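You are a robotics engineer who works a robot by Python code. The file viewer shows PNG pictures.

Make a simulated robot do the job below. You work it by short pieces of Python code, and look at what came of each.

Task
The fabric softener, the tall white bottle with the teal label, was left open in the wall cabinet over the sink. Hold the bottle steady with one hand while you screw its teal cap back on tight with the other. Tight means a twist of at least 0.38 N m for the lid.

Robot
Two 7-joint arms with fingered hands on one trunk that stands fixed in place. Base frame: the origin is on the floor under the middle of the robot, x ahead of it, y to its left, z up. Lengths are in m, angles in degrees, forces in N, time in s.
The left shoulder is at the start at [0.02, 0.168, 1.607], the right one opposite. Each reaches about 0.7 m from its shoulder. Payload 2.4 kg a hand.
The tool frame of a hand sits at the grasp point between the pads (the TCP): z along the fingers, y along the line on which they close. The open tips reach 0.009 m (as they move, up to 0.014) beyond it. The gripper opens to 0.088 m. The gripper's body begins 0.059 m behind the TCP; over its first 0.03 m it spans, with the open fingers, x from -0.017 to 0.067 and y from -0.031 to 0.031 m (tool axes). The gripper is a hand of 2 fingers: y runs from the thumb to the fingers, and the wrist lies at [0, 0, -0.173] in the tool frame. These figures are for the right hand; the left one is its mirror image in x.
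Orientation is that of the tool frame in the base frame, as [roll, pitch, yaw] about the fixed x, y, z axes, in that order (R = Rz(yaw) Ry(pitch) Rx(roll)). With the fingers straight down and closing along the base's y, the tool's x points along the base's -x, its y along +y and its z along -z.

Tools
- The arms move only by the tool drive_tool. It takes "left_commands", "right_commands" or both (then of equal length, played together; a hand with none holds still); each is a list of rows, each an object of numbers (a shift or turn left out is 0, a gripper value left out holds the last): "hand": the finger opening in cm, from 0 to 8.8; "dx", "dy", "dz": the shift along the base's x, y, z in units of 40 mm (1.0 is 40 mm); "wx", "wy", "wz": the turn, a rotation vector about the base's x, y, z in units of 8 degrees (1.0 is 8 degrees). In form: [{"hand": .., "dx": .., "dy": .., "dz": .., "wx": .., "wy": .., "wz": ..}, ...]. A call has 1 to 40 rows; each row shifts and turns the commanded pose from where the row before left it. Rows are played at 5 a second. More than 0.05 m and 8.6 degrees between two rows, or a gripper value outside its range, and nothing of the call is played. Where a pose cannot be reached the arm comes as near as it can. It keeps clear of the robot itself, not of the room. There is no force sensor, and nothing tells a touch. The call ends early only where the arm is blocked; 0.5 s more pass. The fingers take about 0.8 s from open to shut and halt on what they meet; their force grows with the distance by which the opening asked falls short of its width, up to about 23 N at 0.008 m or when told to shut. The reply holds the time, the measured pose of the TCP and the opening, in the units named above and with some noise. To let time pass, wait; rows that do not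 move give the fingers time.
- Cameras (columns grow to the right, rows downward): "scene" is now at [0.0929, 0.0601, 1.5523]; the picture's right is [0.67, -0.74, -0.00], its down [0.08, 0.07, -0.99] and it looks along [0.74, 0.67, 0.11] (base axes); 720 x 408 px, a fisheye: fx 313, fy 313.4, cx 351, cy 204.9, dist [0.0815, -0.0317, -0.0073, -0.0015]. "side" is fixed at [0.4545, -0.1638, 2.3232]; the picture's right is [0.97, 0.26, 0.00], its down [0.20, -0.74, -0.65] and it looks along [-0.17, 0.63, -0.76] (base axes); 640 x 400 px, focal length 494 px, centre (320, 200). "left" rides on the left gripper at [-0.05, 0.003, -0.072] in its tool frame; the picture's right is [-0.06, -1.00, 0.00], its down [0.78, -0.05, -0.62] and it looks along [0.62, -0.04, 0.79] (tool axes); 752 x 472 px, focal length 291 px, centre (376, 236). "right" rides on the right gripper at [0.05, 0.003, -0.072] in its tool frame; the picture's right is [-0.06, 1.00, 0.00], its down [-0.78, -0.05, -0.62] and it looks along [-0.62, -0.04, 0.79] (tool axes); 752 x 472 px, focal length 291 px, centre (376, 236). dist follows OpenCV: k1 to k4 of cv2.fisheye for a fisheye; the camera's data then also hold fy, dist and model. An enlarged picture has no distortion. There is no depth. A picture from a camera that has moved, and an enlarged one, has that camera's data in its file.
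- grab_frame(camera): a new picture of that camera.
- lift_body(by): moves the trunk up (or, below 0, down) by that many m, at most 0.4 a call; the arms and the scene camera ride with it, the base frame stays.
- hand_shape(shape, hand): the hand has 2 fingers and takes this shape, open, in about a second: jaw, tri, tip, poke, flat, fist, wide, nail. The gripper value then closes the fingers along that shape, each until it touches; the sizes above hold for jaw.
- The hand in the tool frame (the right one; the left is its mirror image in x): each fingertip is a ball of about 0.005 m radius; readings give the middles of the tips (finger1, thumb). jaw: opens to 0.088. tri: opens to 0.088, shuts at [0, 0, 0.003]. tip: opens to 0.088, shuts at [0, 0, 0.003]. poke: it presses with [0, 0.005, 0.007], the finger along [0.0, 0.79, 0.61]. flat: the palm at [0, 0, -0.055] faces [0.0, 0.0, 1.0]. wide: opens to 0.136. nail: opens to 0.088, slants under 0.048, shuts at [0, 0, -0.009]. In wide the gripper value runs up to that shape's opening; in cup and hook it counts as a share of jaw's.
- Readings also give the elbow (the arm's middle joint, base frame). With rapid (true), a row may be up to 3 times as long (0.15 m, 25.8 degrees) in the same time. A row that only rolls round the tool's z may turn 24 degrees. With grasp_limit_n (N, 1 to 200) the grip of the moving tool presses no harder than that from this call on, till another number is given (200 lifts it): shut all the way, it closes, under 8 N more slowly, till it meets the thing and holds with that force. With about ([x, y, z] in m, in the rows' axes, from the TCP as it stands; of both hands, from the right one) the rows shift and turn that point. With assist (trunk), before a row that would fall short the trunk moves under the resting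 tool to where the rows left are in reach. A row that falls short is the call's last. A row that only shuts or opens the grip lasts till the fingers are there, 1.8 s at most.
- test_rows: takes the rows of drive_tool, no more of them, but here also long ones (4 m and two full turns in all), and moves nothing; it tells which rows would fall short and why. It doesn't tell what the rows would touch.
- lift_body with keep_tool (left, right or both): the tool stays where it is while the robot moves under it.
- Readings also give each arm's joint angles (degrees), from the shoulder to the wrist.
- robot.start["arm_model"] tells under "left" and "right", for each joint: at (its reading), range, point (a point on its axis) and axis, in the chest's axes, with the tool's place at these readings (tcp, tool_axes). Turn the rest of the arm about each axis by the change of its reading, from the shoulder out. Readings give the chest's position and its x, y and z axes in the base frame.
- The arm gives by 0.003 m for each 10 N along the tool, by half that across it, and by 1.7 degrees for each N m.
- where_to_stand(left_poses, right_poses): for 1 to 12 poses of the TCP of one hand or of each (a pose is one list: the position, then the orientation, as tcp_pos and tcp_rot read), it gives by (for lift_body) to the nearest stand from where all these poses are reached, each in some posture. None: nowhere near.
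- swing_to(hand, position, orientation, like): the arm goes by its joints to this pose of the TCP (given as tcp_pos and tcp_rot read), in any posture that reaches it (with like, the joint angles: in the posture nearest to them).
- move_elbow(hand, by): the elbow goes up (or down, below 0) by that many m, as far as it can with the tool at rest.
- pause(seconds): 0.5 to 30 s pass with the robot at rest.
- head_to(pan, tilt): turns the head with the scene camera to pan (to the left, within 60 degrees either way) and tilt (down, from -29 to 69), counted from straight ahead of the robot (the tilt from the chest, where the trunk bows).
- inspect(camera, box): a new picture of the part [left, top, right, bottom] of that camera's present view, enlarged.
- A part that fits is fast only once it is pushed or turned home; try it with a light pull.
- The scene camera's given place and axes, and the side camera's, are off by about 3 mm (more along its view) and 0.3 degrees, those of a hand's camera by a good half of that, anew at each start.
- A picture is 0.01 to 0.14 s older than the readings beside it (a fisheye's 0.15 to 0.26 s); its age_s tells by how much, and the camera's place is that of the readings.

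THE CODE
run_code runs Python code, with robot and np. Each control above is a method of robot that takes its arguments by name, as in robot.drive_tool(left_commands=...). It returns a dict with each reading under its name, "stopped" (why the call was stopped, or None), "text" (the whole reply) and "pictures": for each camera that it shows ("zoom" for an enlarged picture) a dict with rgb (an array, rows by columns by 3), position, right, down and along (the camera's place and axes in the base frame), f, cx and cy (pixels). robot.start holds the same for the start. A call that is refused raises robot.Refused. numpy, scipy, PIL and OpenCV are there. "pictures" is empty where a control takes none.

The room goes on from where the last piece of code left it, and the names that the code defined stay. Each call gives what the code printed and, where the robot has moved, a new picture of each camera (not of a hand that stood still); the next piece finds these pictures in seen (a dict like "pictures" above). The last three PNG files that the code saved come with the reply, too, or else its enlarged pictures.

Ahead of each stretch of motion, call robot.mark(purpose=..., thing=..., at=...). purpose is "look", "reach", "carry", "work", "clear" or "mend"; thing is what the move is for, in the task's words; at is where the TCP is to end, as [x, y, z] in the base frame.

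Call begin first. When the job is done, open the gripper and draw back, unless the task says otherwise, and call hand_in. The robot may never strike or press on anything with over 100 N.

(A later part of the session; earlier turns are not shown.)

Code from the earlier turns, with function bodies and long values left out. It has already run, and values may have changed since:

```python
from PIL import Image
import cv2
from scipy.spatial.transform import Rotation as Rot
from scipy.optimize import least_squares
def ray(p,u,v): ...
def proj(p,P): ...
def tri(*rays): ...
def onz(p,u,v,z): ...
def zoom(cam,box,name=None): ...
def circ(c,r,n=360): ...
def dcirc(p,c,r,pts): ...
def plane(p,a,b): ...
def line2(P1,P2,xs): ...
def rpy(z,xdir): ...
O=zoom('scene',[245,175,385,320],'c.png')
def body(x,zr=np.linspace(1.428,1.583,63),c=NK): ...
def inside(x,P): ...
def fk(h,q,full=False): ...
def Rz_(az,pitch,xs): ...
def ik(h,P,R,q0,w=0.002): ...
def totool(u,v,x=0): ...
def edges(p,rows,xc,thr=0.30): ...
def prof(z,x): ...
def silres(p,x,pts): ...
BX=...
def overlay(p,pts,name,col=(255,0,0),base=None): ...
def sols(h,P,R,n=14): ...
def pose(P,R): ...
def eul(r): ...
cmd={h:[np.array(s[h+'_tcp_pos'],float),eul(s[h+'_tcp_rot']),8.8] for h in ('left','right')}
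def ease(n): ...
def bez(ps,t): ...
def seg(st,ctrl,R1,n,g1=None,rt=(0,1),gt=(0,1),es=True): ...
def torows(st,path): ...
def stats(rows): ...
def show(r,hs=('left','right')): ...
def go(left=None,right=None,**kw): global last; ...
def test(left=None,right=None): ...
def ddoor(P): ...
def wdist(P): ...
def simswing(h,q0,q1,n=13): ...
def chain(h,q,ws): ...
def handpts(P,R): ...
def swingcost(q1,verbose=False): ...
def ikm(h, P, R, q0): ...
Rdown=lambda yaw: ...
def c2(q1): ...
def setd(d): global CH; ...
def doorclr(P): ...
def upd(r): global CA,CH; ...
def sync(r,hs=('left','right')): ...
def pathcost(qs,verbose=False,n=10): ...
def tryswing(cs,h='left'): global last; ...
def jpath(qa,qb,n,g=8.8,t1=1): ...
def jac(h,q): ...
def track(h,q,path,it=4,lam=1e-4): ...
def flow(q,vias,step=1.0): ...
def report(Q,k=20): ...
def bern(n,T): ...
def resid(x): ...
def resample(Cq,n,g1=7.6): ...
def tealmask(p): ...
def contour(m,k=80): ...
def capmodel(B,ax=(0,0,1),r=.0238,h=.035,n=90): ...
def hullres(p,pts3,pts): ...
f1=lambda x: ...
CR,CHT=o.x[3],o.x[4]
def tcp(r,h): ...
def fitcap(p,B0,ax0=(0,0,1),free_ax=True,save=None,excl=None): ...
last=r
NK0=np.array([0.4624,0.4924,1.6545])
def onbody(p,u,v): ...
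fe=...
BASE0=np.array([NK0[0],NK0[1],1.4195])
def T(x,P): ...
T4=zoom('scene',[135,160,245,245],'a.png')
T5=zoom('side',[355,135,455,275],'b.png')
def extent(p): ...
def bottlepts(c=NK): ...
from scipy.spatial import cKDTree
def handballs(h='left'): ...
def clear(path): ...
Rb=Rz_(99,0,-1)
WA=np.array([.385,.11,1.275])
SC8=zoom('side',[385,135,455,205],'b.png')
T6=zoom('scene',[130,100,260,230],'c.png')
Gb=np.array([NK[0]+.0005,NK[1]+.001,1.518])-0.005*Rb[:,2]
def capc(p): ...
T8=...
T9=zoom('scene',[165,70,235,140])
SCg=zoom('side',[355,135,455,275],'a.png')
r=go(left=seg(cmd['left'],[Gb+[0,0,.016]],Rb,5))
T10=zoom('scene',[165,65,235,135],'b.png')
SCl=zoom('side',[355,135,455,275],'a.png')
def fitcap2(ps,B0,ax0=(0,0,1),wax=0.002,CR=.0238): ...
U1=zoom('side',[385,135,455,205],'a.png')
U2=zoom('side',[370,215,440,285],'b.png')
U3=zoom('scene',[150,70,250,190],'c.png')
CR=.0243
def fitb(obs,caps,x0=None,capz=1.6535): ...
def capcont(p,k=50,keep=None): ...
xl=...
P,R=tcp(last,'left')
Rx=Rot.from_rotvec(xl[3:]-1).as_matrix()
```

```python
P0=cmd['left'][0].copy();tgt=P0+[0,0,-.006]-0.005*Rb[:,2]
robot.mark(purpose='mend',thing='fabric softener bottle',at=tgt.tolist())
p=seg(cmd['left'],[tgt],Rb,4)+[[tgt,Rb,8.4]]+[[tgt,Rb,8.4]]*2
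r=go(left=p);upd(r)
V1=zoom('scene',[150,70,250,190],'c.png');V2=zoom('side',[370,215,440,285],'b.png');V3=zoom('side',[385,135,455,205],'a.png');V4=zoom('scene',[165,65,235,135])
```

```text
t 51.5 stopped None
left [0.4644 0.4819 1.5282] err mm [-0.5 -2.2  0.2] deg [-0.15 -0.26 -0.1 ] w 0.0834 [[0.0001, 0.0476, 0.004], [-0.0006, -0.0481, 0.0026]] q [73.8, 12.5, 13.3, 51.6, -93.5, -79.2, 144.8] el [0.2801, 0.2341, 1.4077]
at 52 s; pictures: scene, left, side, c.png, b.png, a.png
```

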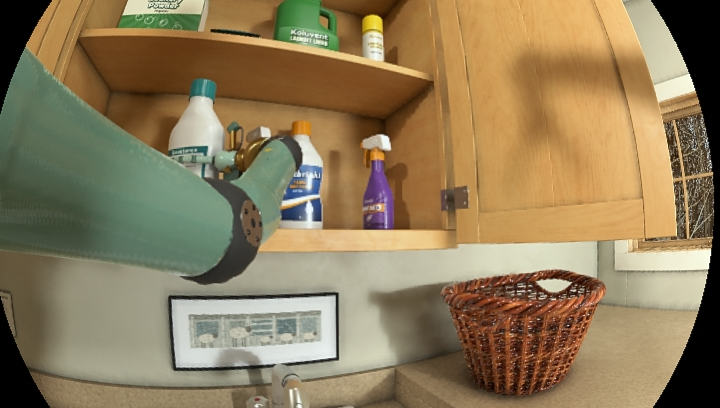

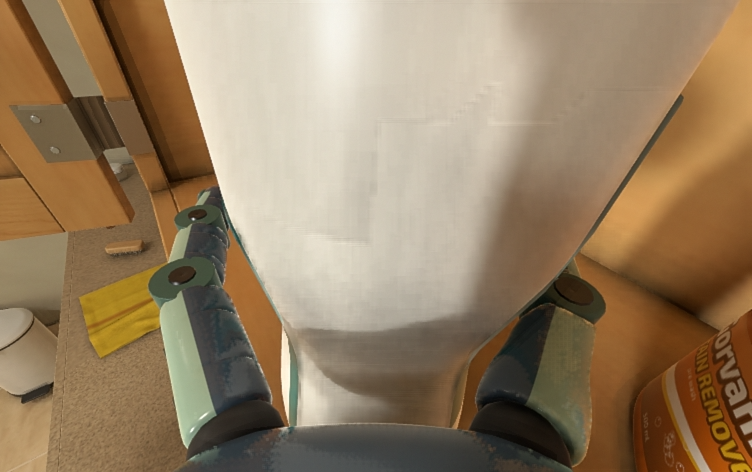

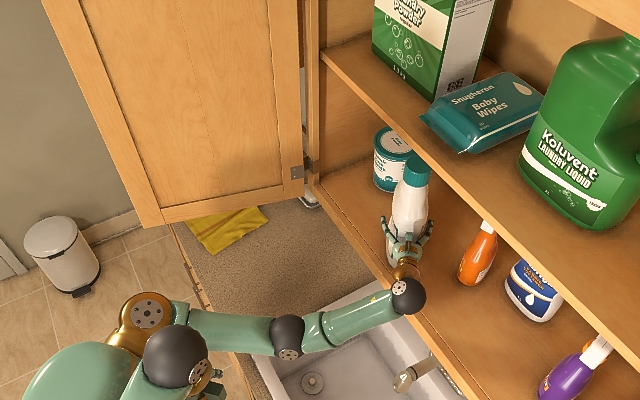

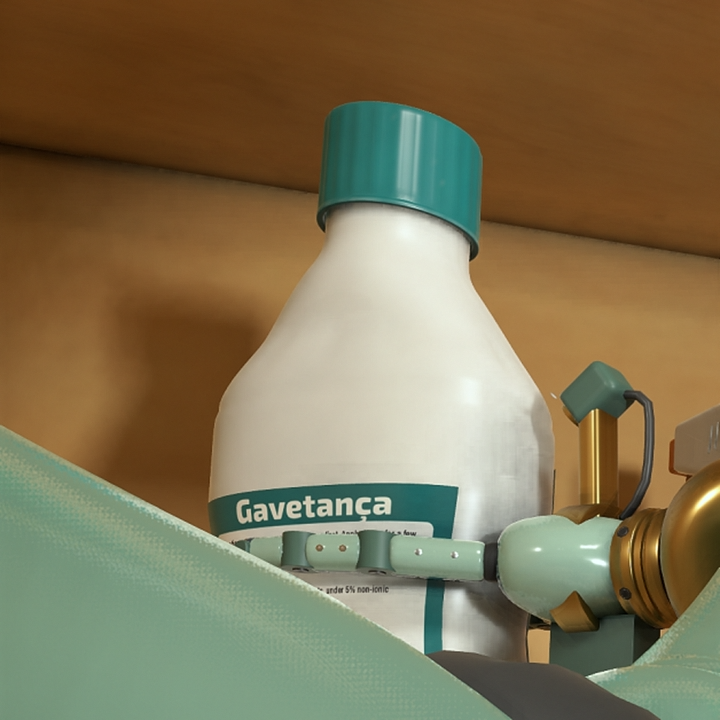

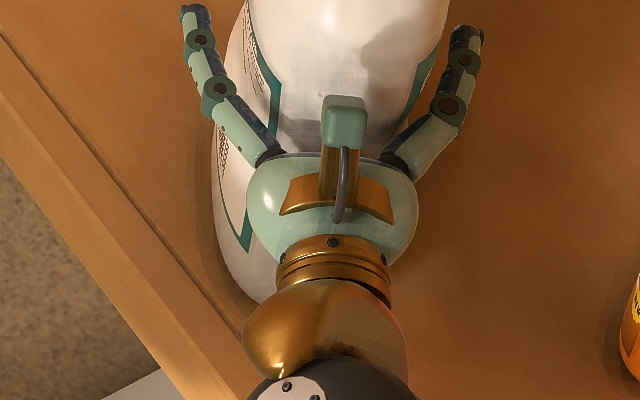

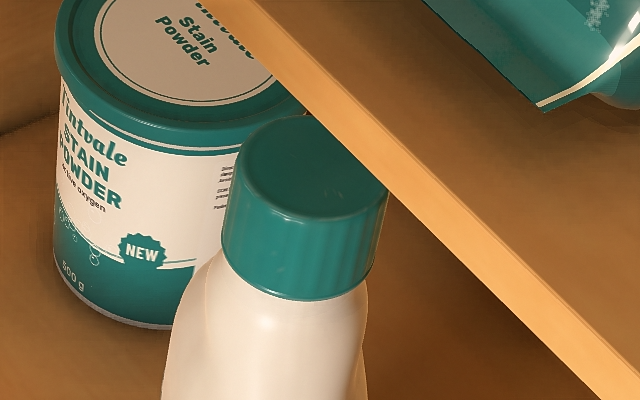

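```python
def fitflat(obs,caps,capz=1.6535):
    cs=[(p,c if c is not None else contour(tealmask(p),60)) for p,c in caps]
    cm=capmodel([NK0[0],NK0[1],capz],(0,0,1),CR,CHT)
    def X(y): return np.array([y[0],y[1],1,1,1,y[2]])
    def f(y):
        x=X(y);out=[]
        for p,k,uv in obs:
            Pw=T(x,fe[k]);out+=list((proj(p,Pw)[0]-uv)/p['f']*np.linalg.norm(Pw-p['position']))
        for p,c in cs: out+=list(hullres(p,T(x,cm),c)*.3)
        return np.array(out)
    o=least_squares(f,np.ones(3),x_scale=[.001,.001,.01],diff_step=1e-4,loss='soft_l1',f_scale=.0005)
    print('shift',((o.x[:2]-1)*1000).round(1),'yaw',np.degrees(o.x[2]-1).round(1),np.round(o.fun[:2*len(obs)]*1000,1));return X(o.x)
print('ref');_=fitflat([(T5,'TR',(299,262)),(T5,'BR',(282,349)),(T4,'BR',(459,393)),(T6,'TR',(457,303))],[(T8,None),(SC8,np.array([(215,225),(222,185),(231,140),(228,256),(260,278),(300,286),(340,280),(365,258),(375,215)],float))])
xn=fitflat([(V1,'TR',(459,487)),(V2,'BR',(247,254))],[(V4,None),(V3,np.array([(220,238),(229,195),(238,152),(233,268),(265,291),(308,300),(348,293),(374,268),(385,220)],float))])
NKn=T(xn,NK0)[0];print(NKn)
Rb2=Rz_(98,-7,-1);Gb2=np.array([NKn[0],NKn[1],1.528])+0.004*Rb2[:,2];print(Gb2,Gb2-cmd['left'][0])
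_=test(seg(cmd['left'],[Gb2],Rb2,5)+[[Gb2+[0,0,.02],Rb2,8.4],[np.array([.45,.30,1.50]),Rz_(75,-7,-1),8.4],[WA,Rz_(25,-7,-1),8.4]])
print(track('left',last['left_joint angles'],seg(cmd['left'],[Gb2],Rb2,5))[-1].round())
```

```text
ref
shift [ 2.7 -1.1] yaw -2.4 [ 0.2  0.8  0.8 -1.1  0.1 -0.6 -1.2 -1.4]
shift [ 5.6 -7.1] yaw -2.4 [-0.2 -0.7  1.6 -0.4]
[0.46803817 0.48527758 1.6545    ]
[0.46748563 0.48920913 1.52848748] [0.00262129 0.00508601 0.00048748]
(8, np.float64(0.3016), np.float64(50.0))
every row is in reach
left fingertips at the last pose, as now bent (base frame): [[0.368, 0.154, 1.275], [0.407, 0.067, 1.275]]
[ 71.  15.  11.  50. -96. -76. 149.]
at 52 s; pictures: scene, side
```

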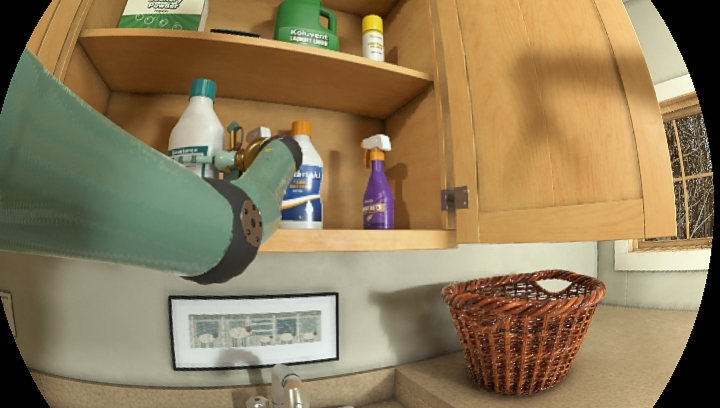

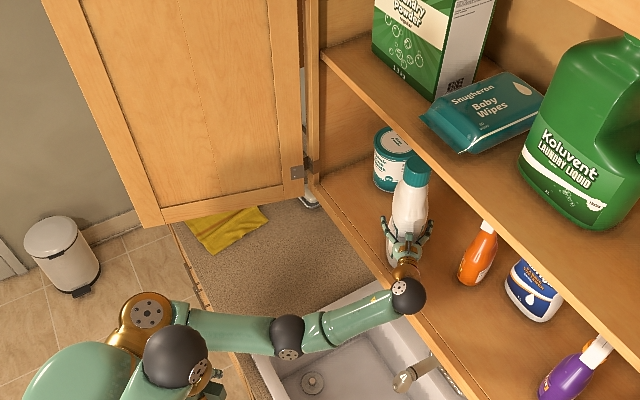

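```python
NKn=np.array([.4658,.4873,1.655])
Gb2=np.array([NKn[0],NKn[1],1.527])+0.006*Rb2[:,2]
robot.mark(purpose='mend',thing='fabric softener bottle',at=Gb2.tolist())
r=go(left=seg(cmd['left'],[Gb2],Rb2,5,8.8));upd(r)
V5=zoom('scene',[165,65,235,135]);print('cap shift mm',(capc(V5)-capc(V4))/V4['f']*.62*1000)
V1=zoom('scene',[150,70,250,190],'c.png');V2=zoom('side',[370,205,440,275],'b.png')
```

```text
t 53.0 stopped None
left [0.4657 0.4919 1.5281] err mm [ 0.7 -1.3  0.4] deg [-0.22  0.12  0.11] w 0.0862 [[-0.0001, 0.0488, 0.0032], [-0.0008, -0.0494, 0.0026]] q [70.3, 14.9, 11.0, 52.7, -95.0, -75.3, 147.3] el [0.2734, 0.2435, 1.3914]
cap shift mm [ 0.14107109 -0.03649153]
at 53 s; pictures: scene, left, side, c.png, b.png
```

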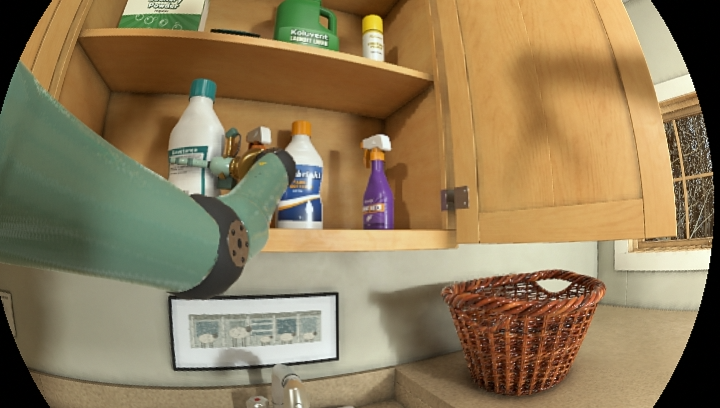

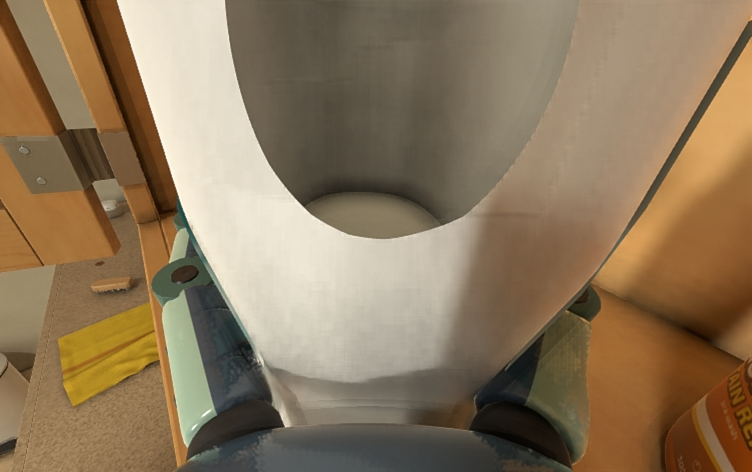

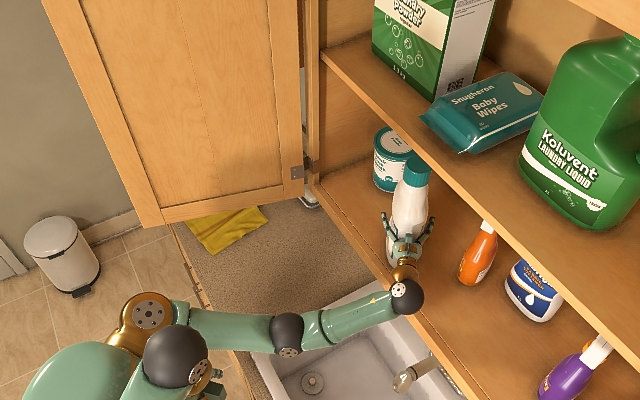

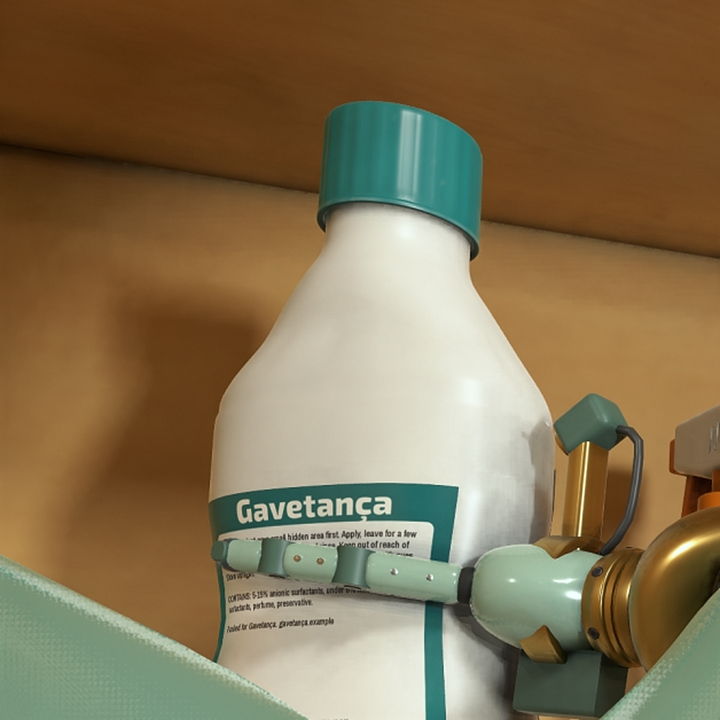

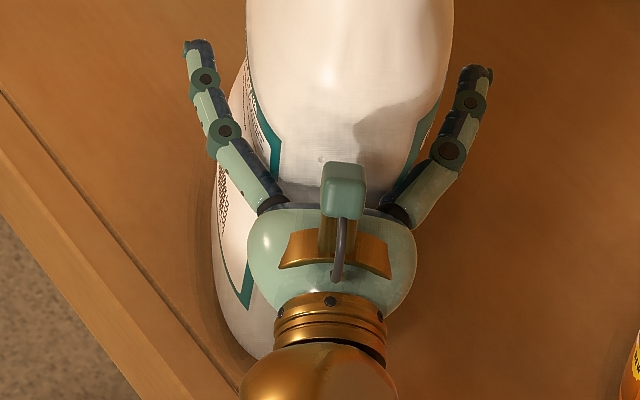

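```python
Gb2=cmd['left'][0]+0.0025*Rb2[:,2]
r=go(left=[[Gb2,Rb2,8.8],[Gb2,Rb2,0.0]],grasp_limit_n=200);upd(r)
V6=zoom('scene',[165,65,235,135]);print('cap shift mm',(capc(V6)-capc(V5))/V4['f']*.62*1000)
W1=zoom('scene',[150,70,250,190],'a.png');W1s=zoom('side',[370,205,440,275])
robot.mark(purpose='carry',thing='fabric softener bottle',at=WA.tolist())
r=go(left=seg(cmd['left'],[Gb2+[0,0,.014]],Rb2,5));upd(r)
V7=zoom('scene',[165,65,235,135]);print('cap shift mm',(capc(V7)-capc(V6))/V4['f']*.62*1000)
W2=zoom('scene',[150,70,250,190],'b.png');W2s=zoom('side',[370,205,440,275],'c.png')
```

```text
t 55.3 stopped None
left [0.4652 0.496  1.5268] err mm [ 0.6  0.3 -1.2] deg [-0.29 -0.08  0.1 ] w 0.0508 [[-0.0002, 0.0294, 0.0037], [-0.0007, -0.0348, 0.0036]] q [70.7, 15.3, 11.0, 51.8, -94.9, -75.2, 148.0] el [0.2735, 0.2456, 1.3969]
cap shift mm [3.19439959 2.35680681]
t 56.7 stopped None
left [0.4649 0.4948 1.541 ] err mm [ 0.3 -0.9 -1. ] deg [-0.32  0.11 -0.09] w 0.0504 [[-0.0002, 0.0294, 0.0037], [-0.0007, -0.0348, 0.0036]] q [72.4, 15.4, 10.7, 52.0, -94.8, -74.9, 146.0] el [0.2779, 0.2446, 1.4027]
cap shift mm [  5.73897021 -17.47203467]
at 57 s; pictures: scene, left, side, a.png, b.png, c.png
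```

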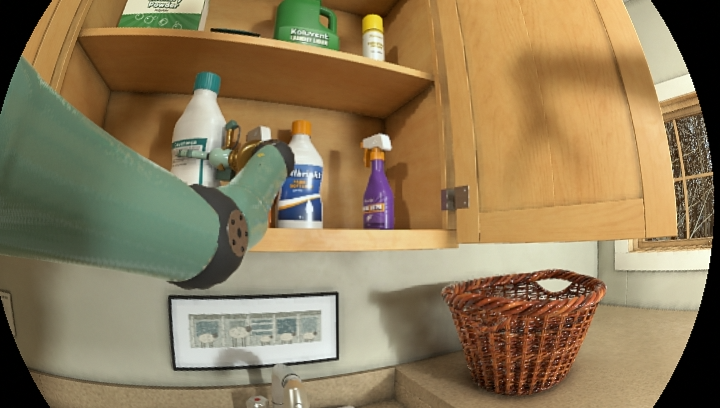

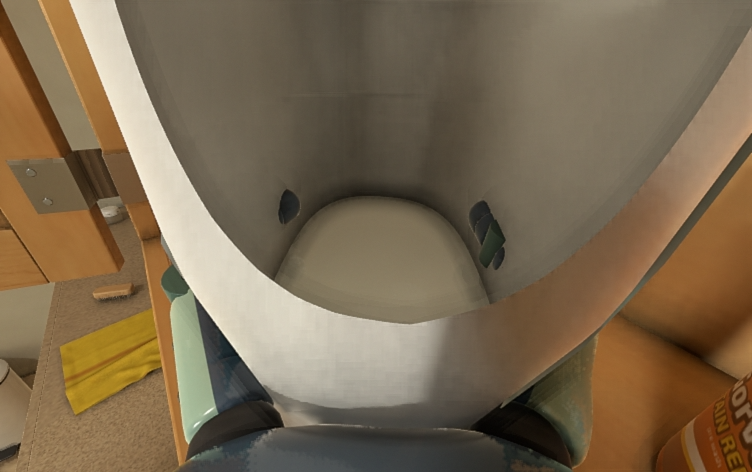

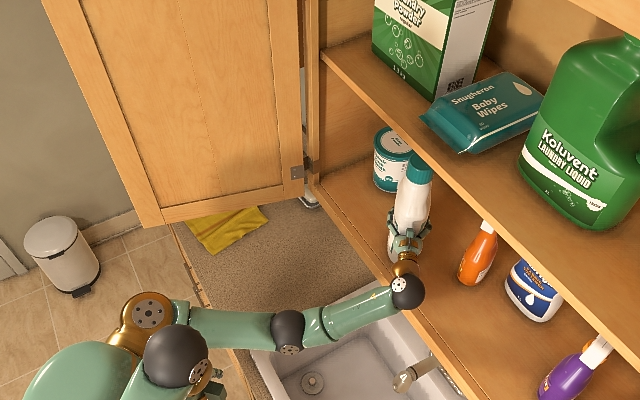

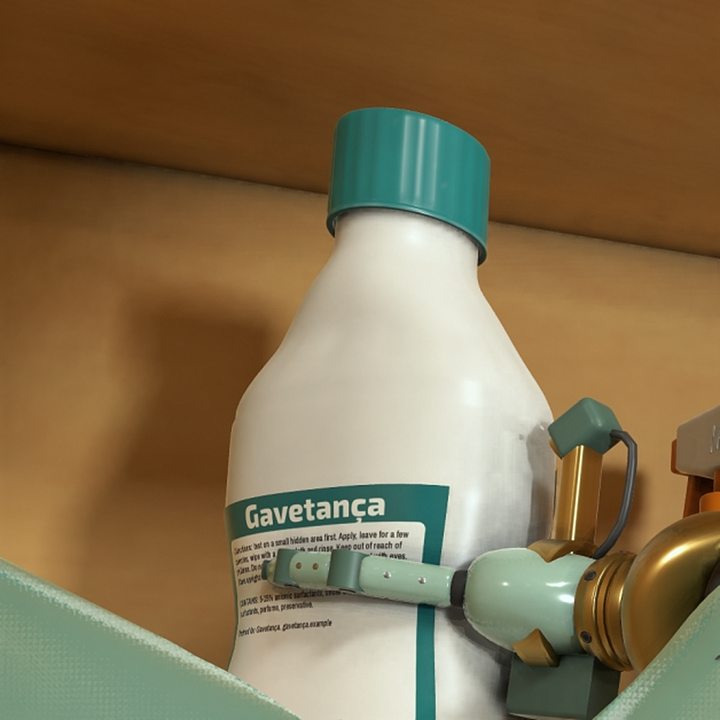

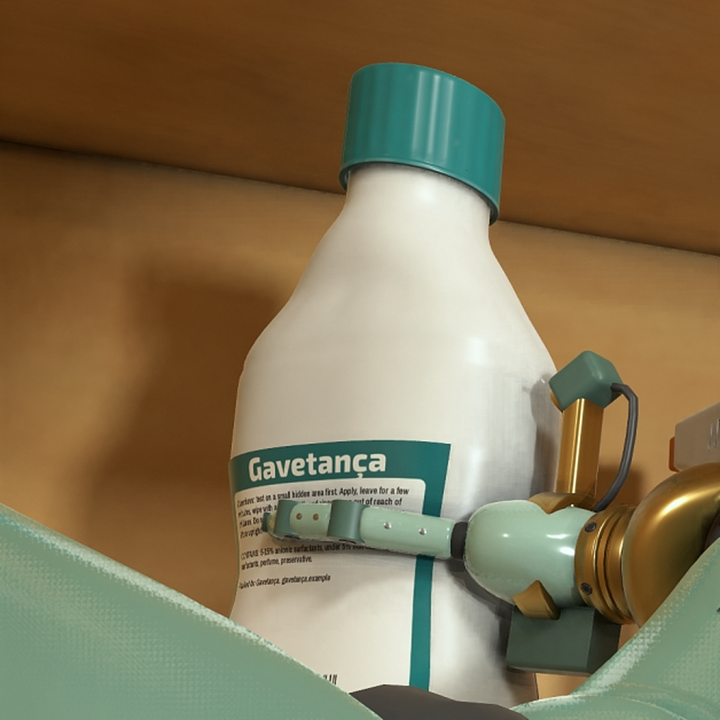

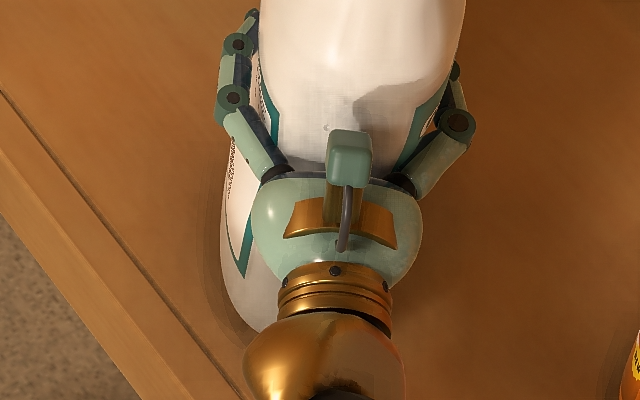

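```python
W3=zoom('side',[385,135,455,205],'a.png')
m=tealmask(W3);Image.fromarray(m*255).save('b.png')
fe['G']=onbody(O,247,320);fe['a']=onbody(O,371,322);fe['pk']=onbody(O,243,420);fe['ex']=onbody(O,328,423)
print(fe)
```

```text
{'BR': array([0.4501, 0.4416, 1.4497]), 'TR': array([0.4497, 0.4417, 1.5527]), 'bTL': array([0.42623595, 0.50088487, 1.47880108]), 'bTR': array([0.43397323, 0.46537824, 1.47897768]), 'fT': array([0.49354543, 0.44891263, 1.56867946]), 'fB': array([0.49490839, 0.45126412, 1.43545913]), 'G': array([0.42767722, 0.51458085, 1.54667682]), 'a': array([0.43944653, 0.45774959, 1.54625425]), 'pk': array([0.43682669, 0.5281813 , 1.50847559]), 'ex': array([0.44080689, 0.4823068 , 1.50953584])}
at 57 s; pictures: a.png, b.png
```

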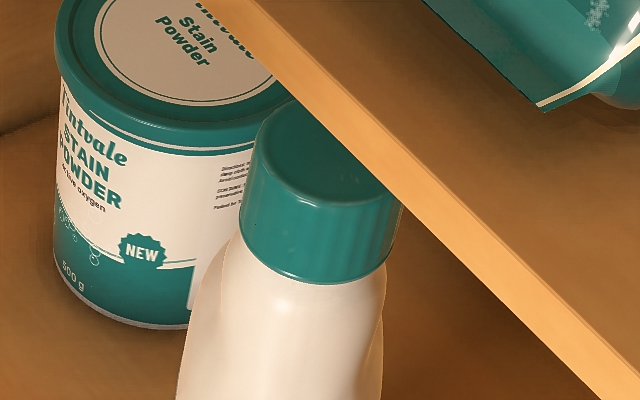

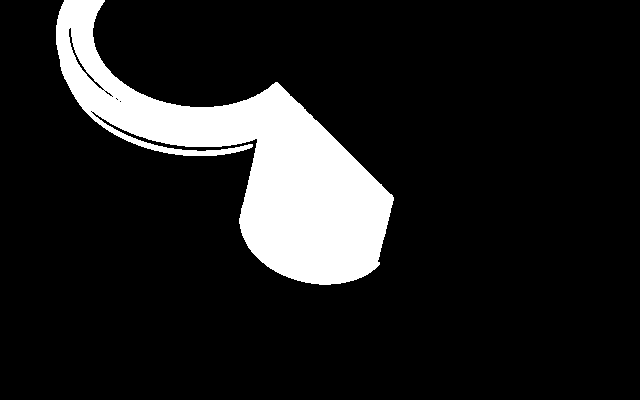

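```python
xa=fitb([(V1,'TR',(459,487)),(V1,'G',(236,510)),(V1,'a',(392,502)),(V1,'pk',(225,627)),(V1,'ex',(333,622)),(V2,'BR',(248,312))],[(V5,None),(V3,np.array([(220,238),(229,195),(238,152),(233,268),(265,291),(308,300),(348,293),(374,268),(385,220)],float))])
xb=fitb([(W2,'TR',(450,444)),(W2,'G',(248,466)),(W2,'a',(386,461)),(W2,'pk',(240,581)),(W2,'ex',(330,579)),(W2s,'BR',(245,277))],[(V7,None),(W3,np.array([(239,222),(248,180),(257,138),(252,252),(284,276),(326,285),(365,278),(390,254),(402,208)],float))])
Ra_=Rot.from_rotvec(xa[3:]-1);Rb_=Rot.from_rotvec(xb[3:]-1);dRb=(Rb_*Ra_.inv());print('rel rot',np.degrees(dRb.as_rotvec()).round(1))
capB=np.array([NK0[0],NK0[1],1.6535])
capnow=np.array([NKn[0],NKn[1],1.6535])+T(xb,capB)[0]-T(xa,capB)[0];axnow=dRb.apply([0,0,1]);print(capnow,axnow)
P,R=tcp(last,'left');capT=R.T@(capnow-P);axT=R.T@axnow;print('cap bottom in tool',capT,'axis in tool',axT,'grip-level axis pt',capT-axT*0.1265)
```

```text
shift [ 2.2 -6.5 -0.6] rot [ 0.1  0.9 -0.5] lowest 1.4184 [ 0.1 -0.4 -0.5  0.6  0.3  0.2 -0.2  4.3  0.2  1.2 -0.1 -0.9]
shift [ 4.4 -1.  13.5] rot [ 2.4  1.3 -7. ] lowest 1.4304 [ 0.  -0.1 -0.6  1.2 -0.  -0.4 -0.4  5.1  0.6  1.3  0.1 -0.4]
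rel rot [ 2.3  0.4 -6.5]
[0.46915934 0.4829504  1.6673666 ] [ 0.00517125 -0.04029951  0.99917426]
cap bottom in tool [-0.12694777 -0.00225385  0.00250143] axis in tool [-0.9970883   0.00306783  0.07619384] grip-level axis pt [-0.0008161  -0.00264193 -0.00713709]
at 57 s; pictures: none, as the robot has not moved
```

```python
Ra=Rz_(32,-4.4,-1);WA=np.array([.385,.115,1.278])
P0=cmd['left'][0].copy();NR=38
pl=seg(cmd['left'],[P0+[0.004,-.06,.022],[.47,.27,1.60],[.41,.17,1.44],WA+[0,0,.03],WA],Ra,NR-3,rt=(.12,.95));pl+=[pl[-1]]*3
capA=WA+Ra@capT;print('cap bottom in air',capA)
HOV=capA+[0,0,.036+.055]
Pr=cmd['right'][0].copy();w=np.ones(NR);w[[0,-1]]=.5;w[[1,-2]]=.85;yaws=180+np.cumsum(w)/w.sum()*308
pr=[[bez([Pr,Pr+[.05,.0,-.01],HOV+[-.02,-.03,.07],HOV],t),Rdown(y),8.8] for t,y in zip(ease(NR),yaws)]
print(stats(torows(cmd['left'],pl)),stats(torows(cmd['right'],pr)))
bp=bottlepts(NK0)[::7];bpT=(T(xb,bp)+(capnow-T(xb,capB)[0])-P)@R
HBr=handballs('right');out=[]
for (Pl,Rl,_),(Pq,Rq,_) in zip(pl,pr):
    Wb=Pl+bpT@Rl.T;wv=(Wb[:,0]+Wb[:,1])/2**.5
    dsh=np.hypot(np.maximum(0,.6-wv),np.maximum(0,Wb[:,2]-1.4195)).min()
    Wr=Pq+HBr[:,:3]@Rq.T;dr=(cKDTree(Wb).query(Wr)[0]-HBr[:,3]).min();out.append((round(dsh,3),round(dr,3),round(Wb[:,2].max(),3)))
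print(out)
_=test(pl,pr)
qL=track('left',last['left_joint angles'],pl);qR=track('right',last['right_joint angles'],pr)
for i in range(0,NR,6): 
    a=fk('left',qL[i],True)[2];b_=fk('right',qR[i],True)[2];print(qL[i].round(),a[3].round(2),a[5].round(2),qR[i].round(),b_[3].round(2))
print(qL[-1].round(),qR[-1].round())
```

```text
cap bottom in air [0.38005004 0.10924923 1.40476553]
(38, np.float64(0.0257), np.float64(3.12)) (38, np.float64(0.009), np.float64(8.39))
[(np.float64(0.019), np.float64(0.422), np.float64(1.705)), (np.float64(0.021), np.float64(0.42), np.float64(1.707)), (np.float64(0.023), np.float64(0.419), np.float64(1.709)), (np.float64(0.025), np.float64(0.417), np.float64(1.711)), (np.float64(0.027), np.float64(0.412), np.float64(1.713)), (np.float64(0.029), np.float64(0.398), np.float64(1.715)), (np.float64(0.031), np.float64(0.382), np.float64(1.717)), (np.float64(0.032), np.float64(0.365), np.float64(1.718)), (np.float64(0.032), np.float64(0.347), np.float64(1.718)), (np.float64(0.034), np.float64(0.328), np.float64(1.717)), (np.float64(0.031), np.float64(0.309), np.float64(1.715)), (np.float64(0.027), np.float64(0.282), np.float64(1.71)), (np.float64(0.022), np.float64(0.251), np.float64(1.704)), (np.float64(0.016), np.float64(0.22), np.float64(1.695)), (np.float64(0.025), np.float64(0.189), np.float64(1.685)), (np.float64(0.043), np.float64(0.161), np.float64(1.672)), (np.float64(0.06), np.float64(0.136), np.float64(1.657)), (np.float64(0.077), np.float64(0.115), np.float64(1.64)), (np.float64(0.094), np.float64(0.098), np.float64(1.622)), (np.float64(0.109), np.float64(0.085), np.float64(1.604)), (np.float64(0.124), np.float64(0.067), np.float64(1.585)), (np.float64(0.137), np.float64(0.054), np.float64(1.566)), (np.float64(0.148), np.float64(0.047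), np.float64(1.547)), (np.float64(0.159), np.float64(0.046), np.float64(1.53)), (np.float64(0.168), np.float64(0.048), np.float64(1.514)), (np.float64(0.175), np.float64(0.052), np.float64(1.499)), (np.float64(0.181), np.float64(0.057), np.float64(1.486)), (np.float64(0.186), np.float64(0.062), np.float64(1.475)), (np.float64(0.189), np.float64(0.065), np.float64(1.466)), (np.float64(0.192), np.float64(0.063), np.float64(1.458)), (np.float64(0.194), np.float64(0.063), np.float64(1.452)), (np.float64(0.195), np.float64(0.063), np.float64(1.448)), (np.float64(0.196), np.float64(0.063), np.float64(1.444)), (np.float64(0.196), np.float64(0.061), np.float64(1.441)), (np.float64(0.196), np.float64(0.059), np.float64(1.44)), (np.float64(0.196), np.float64(0.056), np.float64(1.44)), (np.float64(0.196), np.float64(0.055), np.float64(1.44)), (np.float64(0.196), np.float64(0.053), np.float64(1.44))]
(38, np.float64(0.0257), np.float64(3.12))
(38, np.float64(0.009), np.float64(8.39))
every row is in reach
left fingertips at the last pose, as now bent (base frame): [[0.372, 0.141, 1.278], [0.405, 0.087, 1.278]]
right fingertips at the last pose, as now bent (base frame): [[0.416, 0.137, 1.492], [0.338, 0.077, 1.493]]
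[ 73.  15.  10.  50. -95. -75. 147.] [0.28 0.24 1.41] [0.49 0.32 1.52] [146.  12. -88.  72. -38. 115. 159.] [ 0.17 -0.19  1.68]
[ 71.   9.   9.  58. -96. -79. 141.] [0.28 0.22 1.4 ] [0.49 0.27 1.53] [143.  10. -86.  69. -42. 115. 110.] [ 0.19 -0.19  1.67]
[ 57.  -5.   4.  88. -91. -76. 125.] [0.26 0.15 1.33] [0.43 0.16 1.52] [139.   7. -86.  65. -47. 115.  57.] [ 0.2  -0.17  1.66]
[ 33. -16. -11. 110. -90. -74. 124.] [0.18 0.09 1.26] [0.35 0.06 1.44] [132.   2. -84.  59. -55. 115.   4.] [ 0.22 -0.15  1.64]
[  8. -13. -26. 117. -89. -69. 140.] [0.08 0.1  1.2 ] [0.28 0.02 1.34] [125.  -5. -80.  53. -65. 114. -48.] [ 0.24 -0.12  1.61]
[ -3.  -5. -30. 117. -86. -61. 152.] [0.03 0.13 1.19] [0.24 0.02 1.28] [ 119.   -9.  -78.   49.  -72.  113. -100.] [ 0.25 -0.1   1.59]
[ -3.  -3. -30. 116. -87. -61. 155.] [0.03 0.14 1.19] [0.24 0.02 1.26] [ 115.  -11.  -77.   48.  -76.  112. -149.] [ 0.26 -0.09  1.57]
[ -3.  -3. -30. 116. -87. -61. 155.] [ 115.  -12.  -77.   48.  -77.  112. -154.]
at 57 s; pictures: scene, side
```

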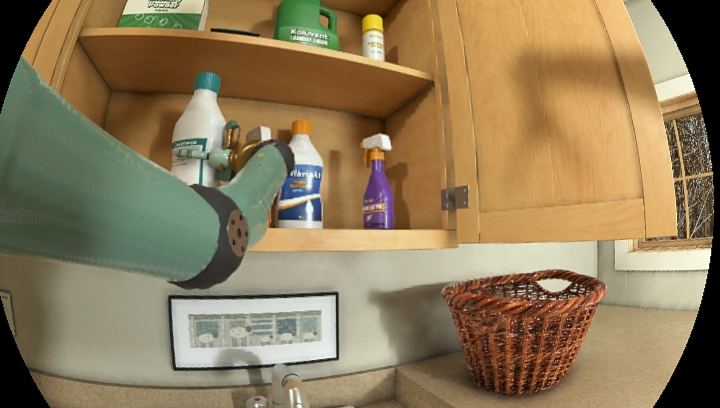

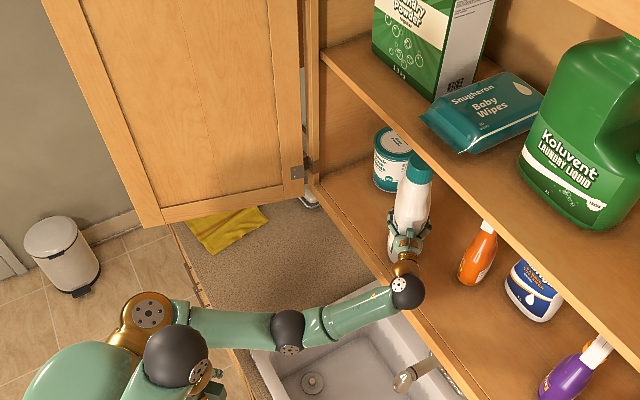

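```python
def reg(a,b,box):
    x0,y0,x1,y1=box;ga=cv2.cvtColor(a['rgb'],cv2.COLOR_RGB2GRAY).astype(np.float32);gb=cv2.cvtColor(b['rgb'],cv2.COLOR_RGB2GRAY).astype(np.float32)
    return np.round(cv2.phaseCorrelate(ga[y0:y1,x0:x1],gb[y0:y1,x0:x1],cv2.createHanningWindow((x1-x0,y1-y0),cv2.CV_32F))[0],2)
r=robot.pause(seconds=2);last=r;show(r,['left'])
W4=zoom('scene',[150,70,250,190],'a.png')
print('label',reg(W2,W4,(230,430,460,500)),'cap',reg(W2,W4,(320,40,530,240)),'hand',reg(W2,W4,(460,490,650,660)),'px; mm/px',550/W4['f'])
```

```text
t 58.7 stopped None
left [0.4649 0.4948 1.5408] err mm [ 0.3 -0.9 -1.2] deg [-0.12  0.14  0.11] w 0.0504 [[-0.0002, 0.0294, 0.0037], [-0.0007, -0.0348, 0.0036]] q [72.4, 15.3, 10.7, 52.0, -94.8, -75.0, 146.1] el [0.2779, 0.2446, 1.4027]
label [-0.47  0.93] cap [-0.37  1.03] hand [-0.51  1.05] px; mm/px 0.3569805932368404
at 59 s; pictures: scene, side, a.png
```

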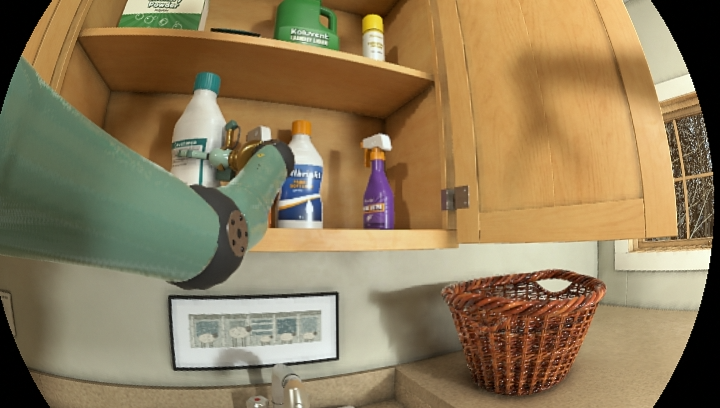

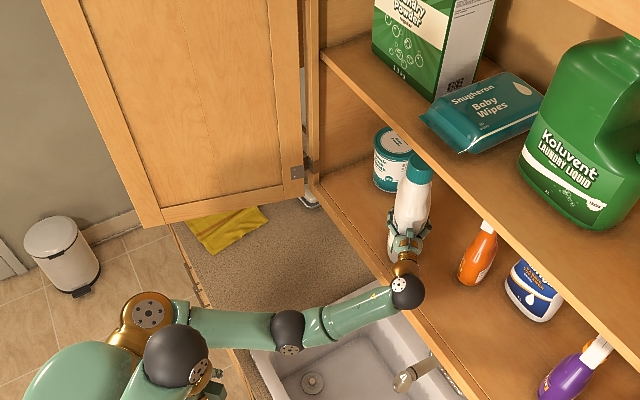

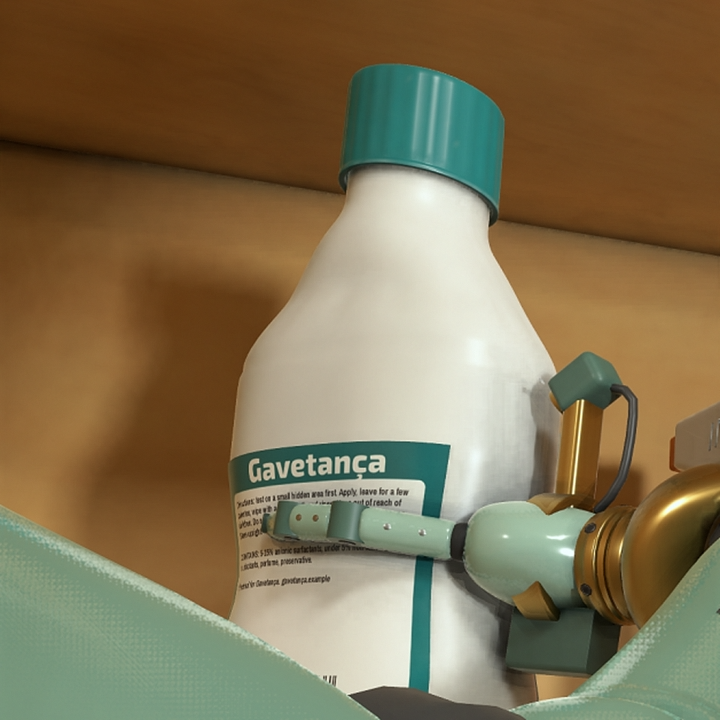

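```python
pl=seg(cmd['left'],[P0+[0.004,-.06,.022],[.47,.26,1.615],[.41,.17,1.44],WA+[0,0,.03],WA],Ra,NR-3,rt=(.12,.95));pl+=[pl[-1]]*3
robot.mark(purpose='carry',thing='fabric softener bottle',at=WA.tolist())
r=go(left=pl,right=pr);upd(r);print(r['chest position'],r['head pan, tilt'])
```

```text
t 67.3 stopped None
left [0.3842 0.1139 1.2784] err mm [-0.8 -1.1  0.4] deg [-0.12  0.16  0.1 ] w 0.0501 [[-0.0002, 0.0294, 0.0037], [-0.0007, -0.0348, 0.0036]] q [0.8, 3.6, -36.9, 116.0, -82.4, -70.4, 155.8] el [0.0452, 0.1702, 1.1874]
right [0.378  0.1076 1.4956] err mm [-2.1 -1.6 -0.2] deg [-0.32 -0.24 -0.5 ] w 0.0882 [[0.0005, 0.0491, 0.0035], [0.0004, -0.0497, 0.0032]] q [119.1, -9.8, -85.8, 50.3, -67.2, 106.9, -153.0] el [0.2491, -0.0963, 1.5868]
[0.0059, 0.0001, 1.4608] [22.9, -6.4]
at 67 s; pictures: scene, right, left, side
```

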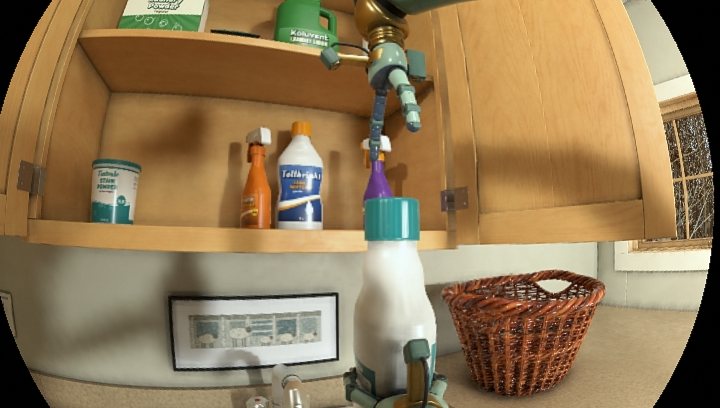

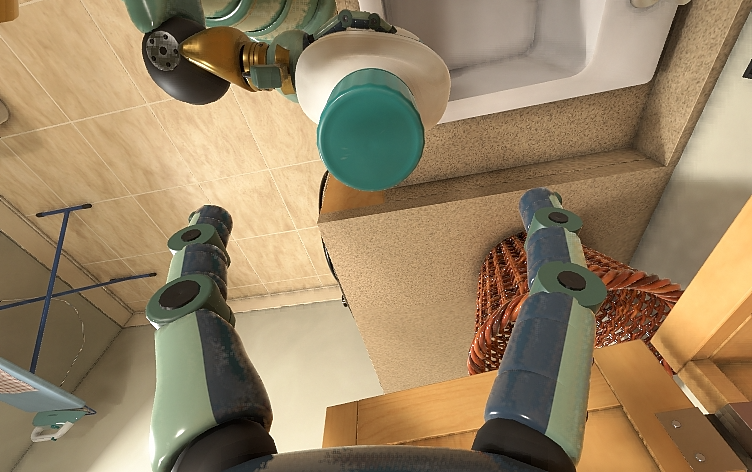

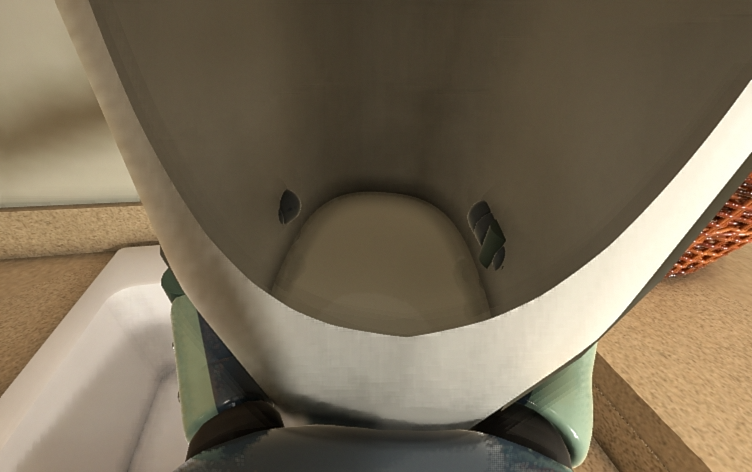

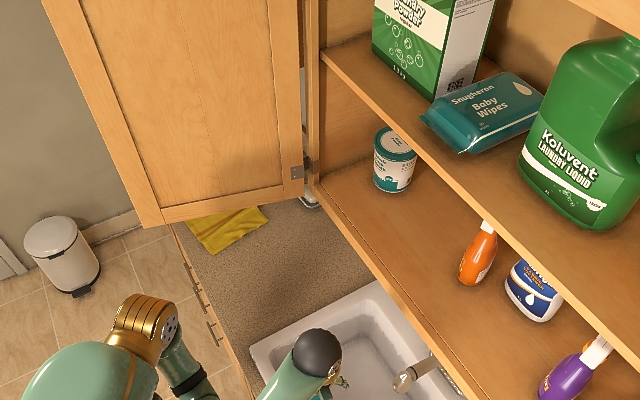

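```python
X1=zoom('right',[280,40,470,210]);X2=zoom('scene',[350,185,435,270]);X3=zoom('scene',[320,90,470,408],'c.png')
P,R=tcp(last,'left');B0=P+R@capT;print('predicted',B0)
for cr in (.0235,.0238,.0243):
    B,ax,e=fitcap2([(X1,None),(X2,None)],B0,CR=cr);print(cr,B.round(4),np.degrees(ax[:2]).round(1),round(e,5))
for cr in (.0238,):
    B1,ax1,e=fitcap2([(X1,None)],B0,wax=10,CR=cr);print('right only',B1.round(4),round(e,5))
B,ax,e=fitcap2([(X1,None),(X2,None)],B0,CR=.0238)
overlay(X1,capmodel(B,ax,.0238,CHT)[np.r_[90:180:2,180:270:2]],'a.png');overlay(X2,capmodel(B,ax,.0238,CHT)[np.r_[90:180:2,180:270:2]],'b.png')
g0=P+R@np.array([-0.0008,-0.0026,-0.0071]);a2=(B-g0)/np.linalg.norm(B-g0);print('tilt from grip to cap',np.degrees(a2[:2]).round(1),np.linalg.norm(B-g0))
```

```text
predicted [0.37960916 0.10841708 1.40519091]
0.0235 [0.376  0.1076 1.4026] [ 0.1 -0.7] 0.00043
0.0238 [0.3764 0.1079 1.4027] [-0.  -0.9] 0.00044
0.0243 [0.3768 0.1076 1.4025] [ 0.3 -0.8] 0.00022
right only [0.3762 0.1084 1.4058] 9e-05
tilt from grip to cap [-1.4 -0. ] 0.12401939288877992
at 67 s; pictures: c.png, a.png, b.png
```

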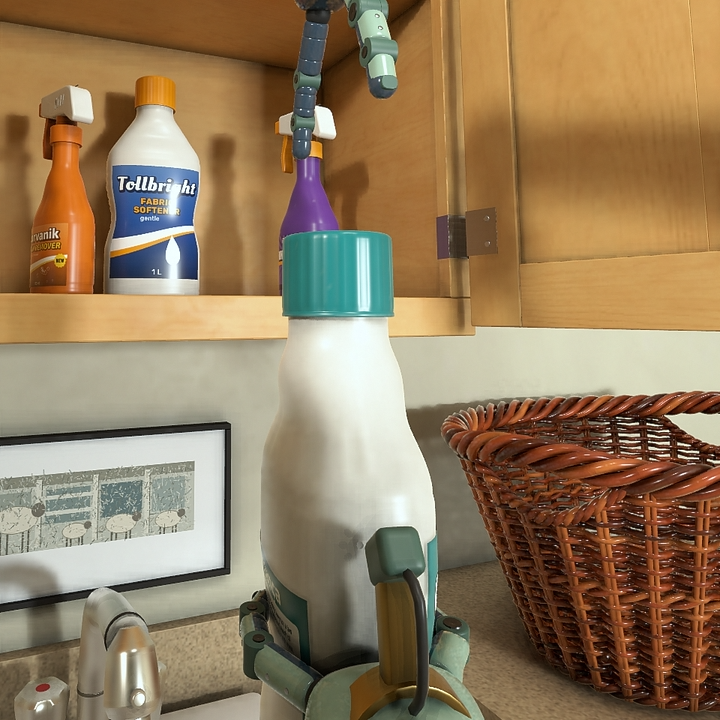

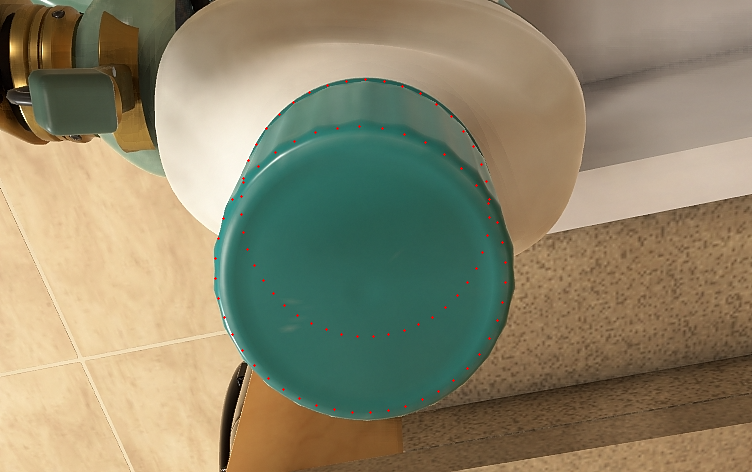

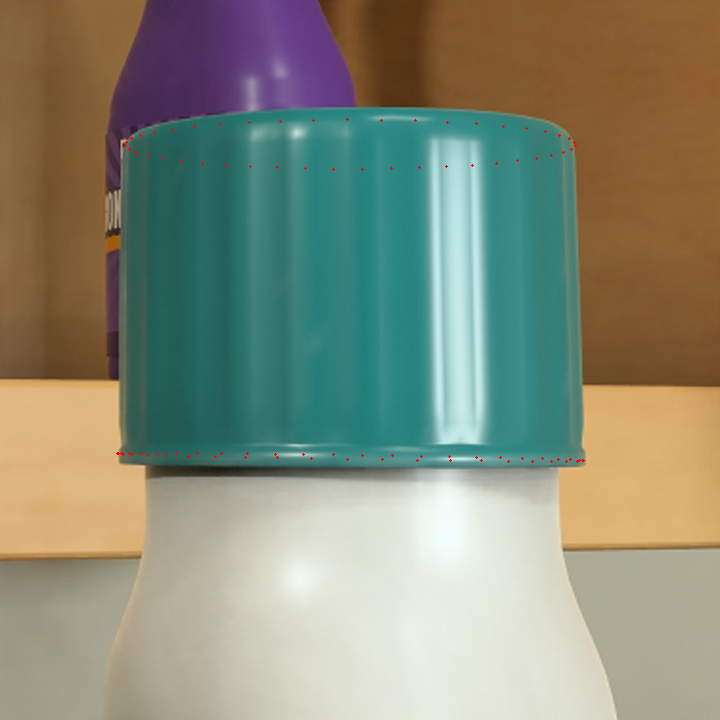

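```python
CB2=np.array([.3765,.1080,1.4030])
GR=np.array([CB2[0],CB2[1],1.4195]);yaw=488+10
robot.mark(purpose='reach',thing='teal cap',at=GR.tolist())
p=seg(cmd['right'],[GR+[.0012,.001,.03],GR+[.0012,.001,0]],Rdown(yaw),8,6.8)
r=go(right=p);upd(r)
X1=zoom('right',[250,90,510,330],'a.png');X2=zoom('scene',[350,175,435,260],'b.png')
P,R=tcp(last,'right')
def capmask(p,B,grow=4):
    m=tealmask(p);H=cv2.convexHull(proj(p,capmodel(B,(0,0,1),.0238+.002,CHT+.002)).astype(np.int32));k=np.zeros_like(m);cv2.fillConvexPoly(k,H,1);return m*k
B1,ax1,e=fitcap2([(X1,capmask(X1,CB2))],CB2,wax=10,CR=.0238);print(B1.round(4),e,'in tool',(R.T@(B1-P)).round(4))
overlay(X1,capmodel(B1,ax1,.0238,CHT)[np.r_[90:180:2,180:270:2]],'a.png');
```

```text
t 69.4 stopped None
right [0.3752 0.1078 1.4198] err mm [-2.5 -1.2  0.3] deg [ 0.01 -0.14 -0.1 ] w 0.0674 [[-0.0002, 0.0389, 0.0027], [0.0003, -0.0397, 0.0029]] q [110.2, -4.1, -88.3, 67.0, -71.8, 97.9, -155.3] el [0.27, -0.1211, 1.5483]
[0.3757 0.1081 1.4046] 9.351210398940866e-05 in tool [-0.0002  0.0005  0.0152]
at 69 s; pictures: scene, right, side, b.png, a.png
```

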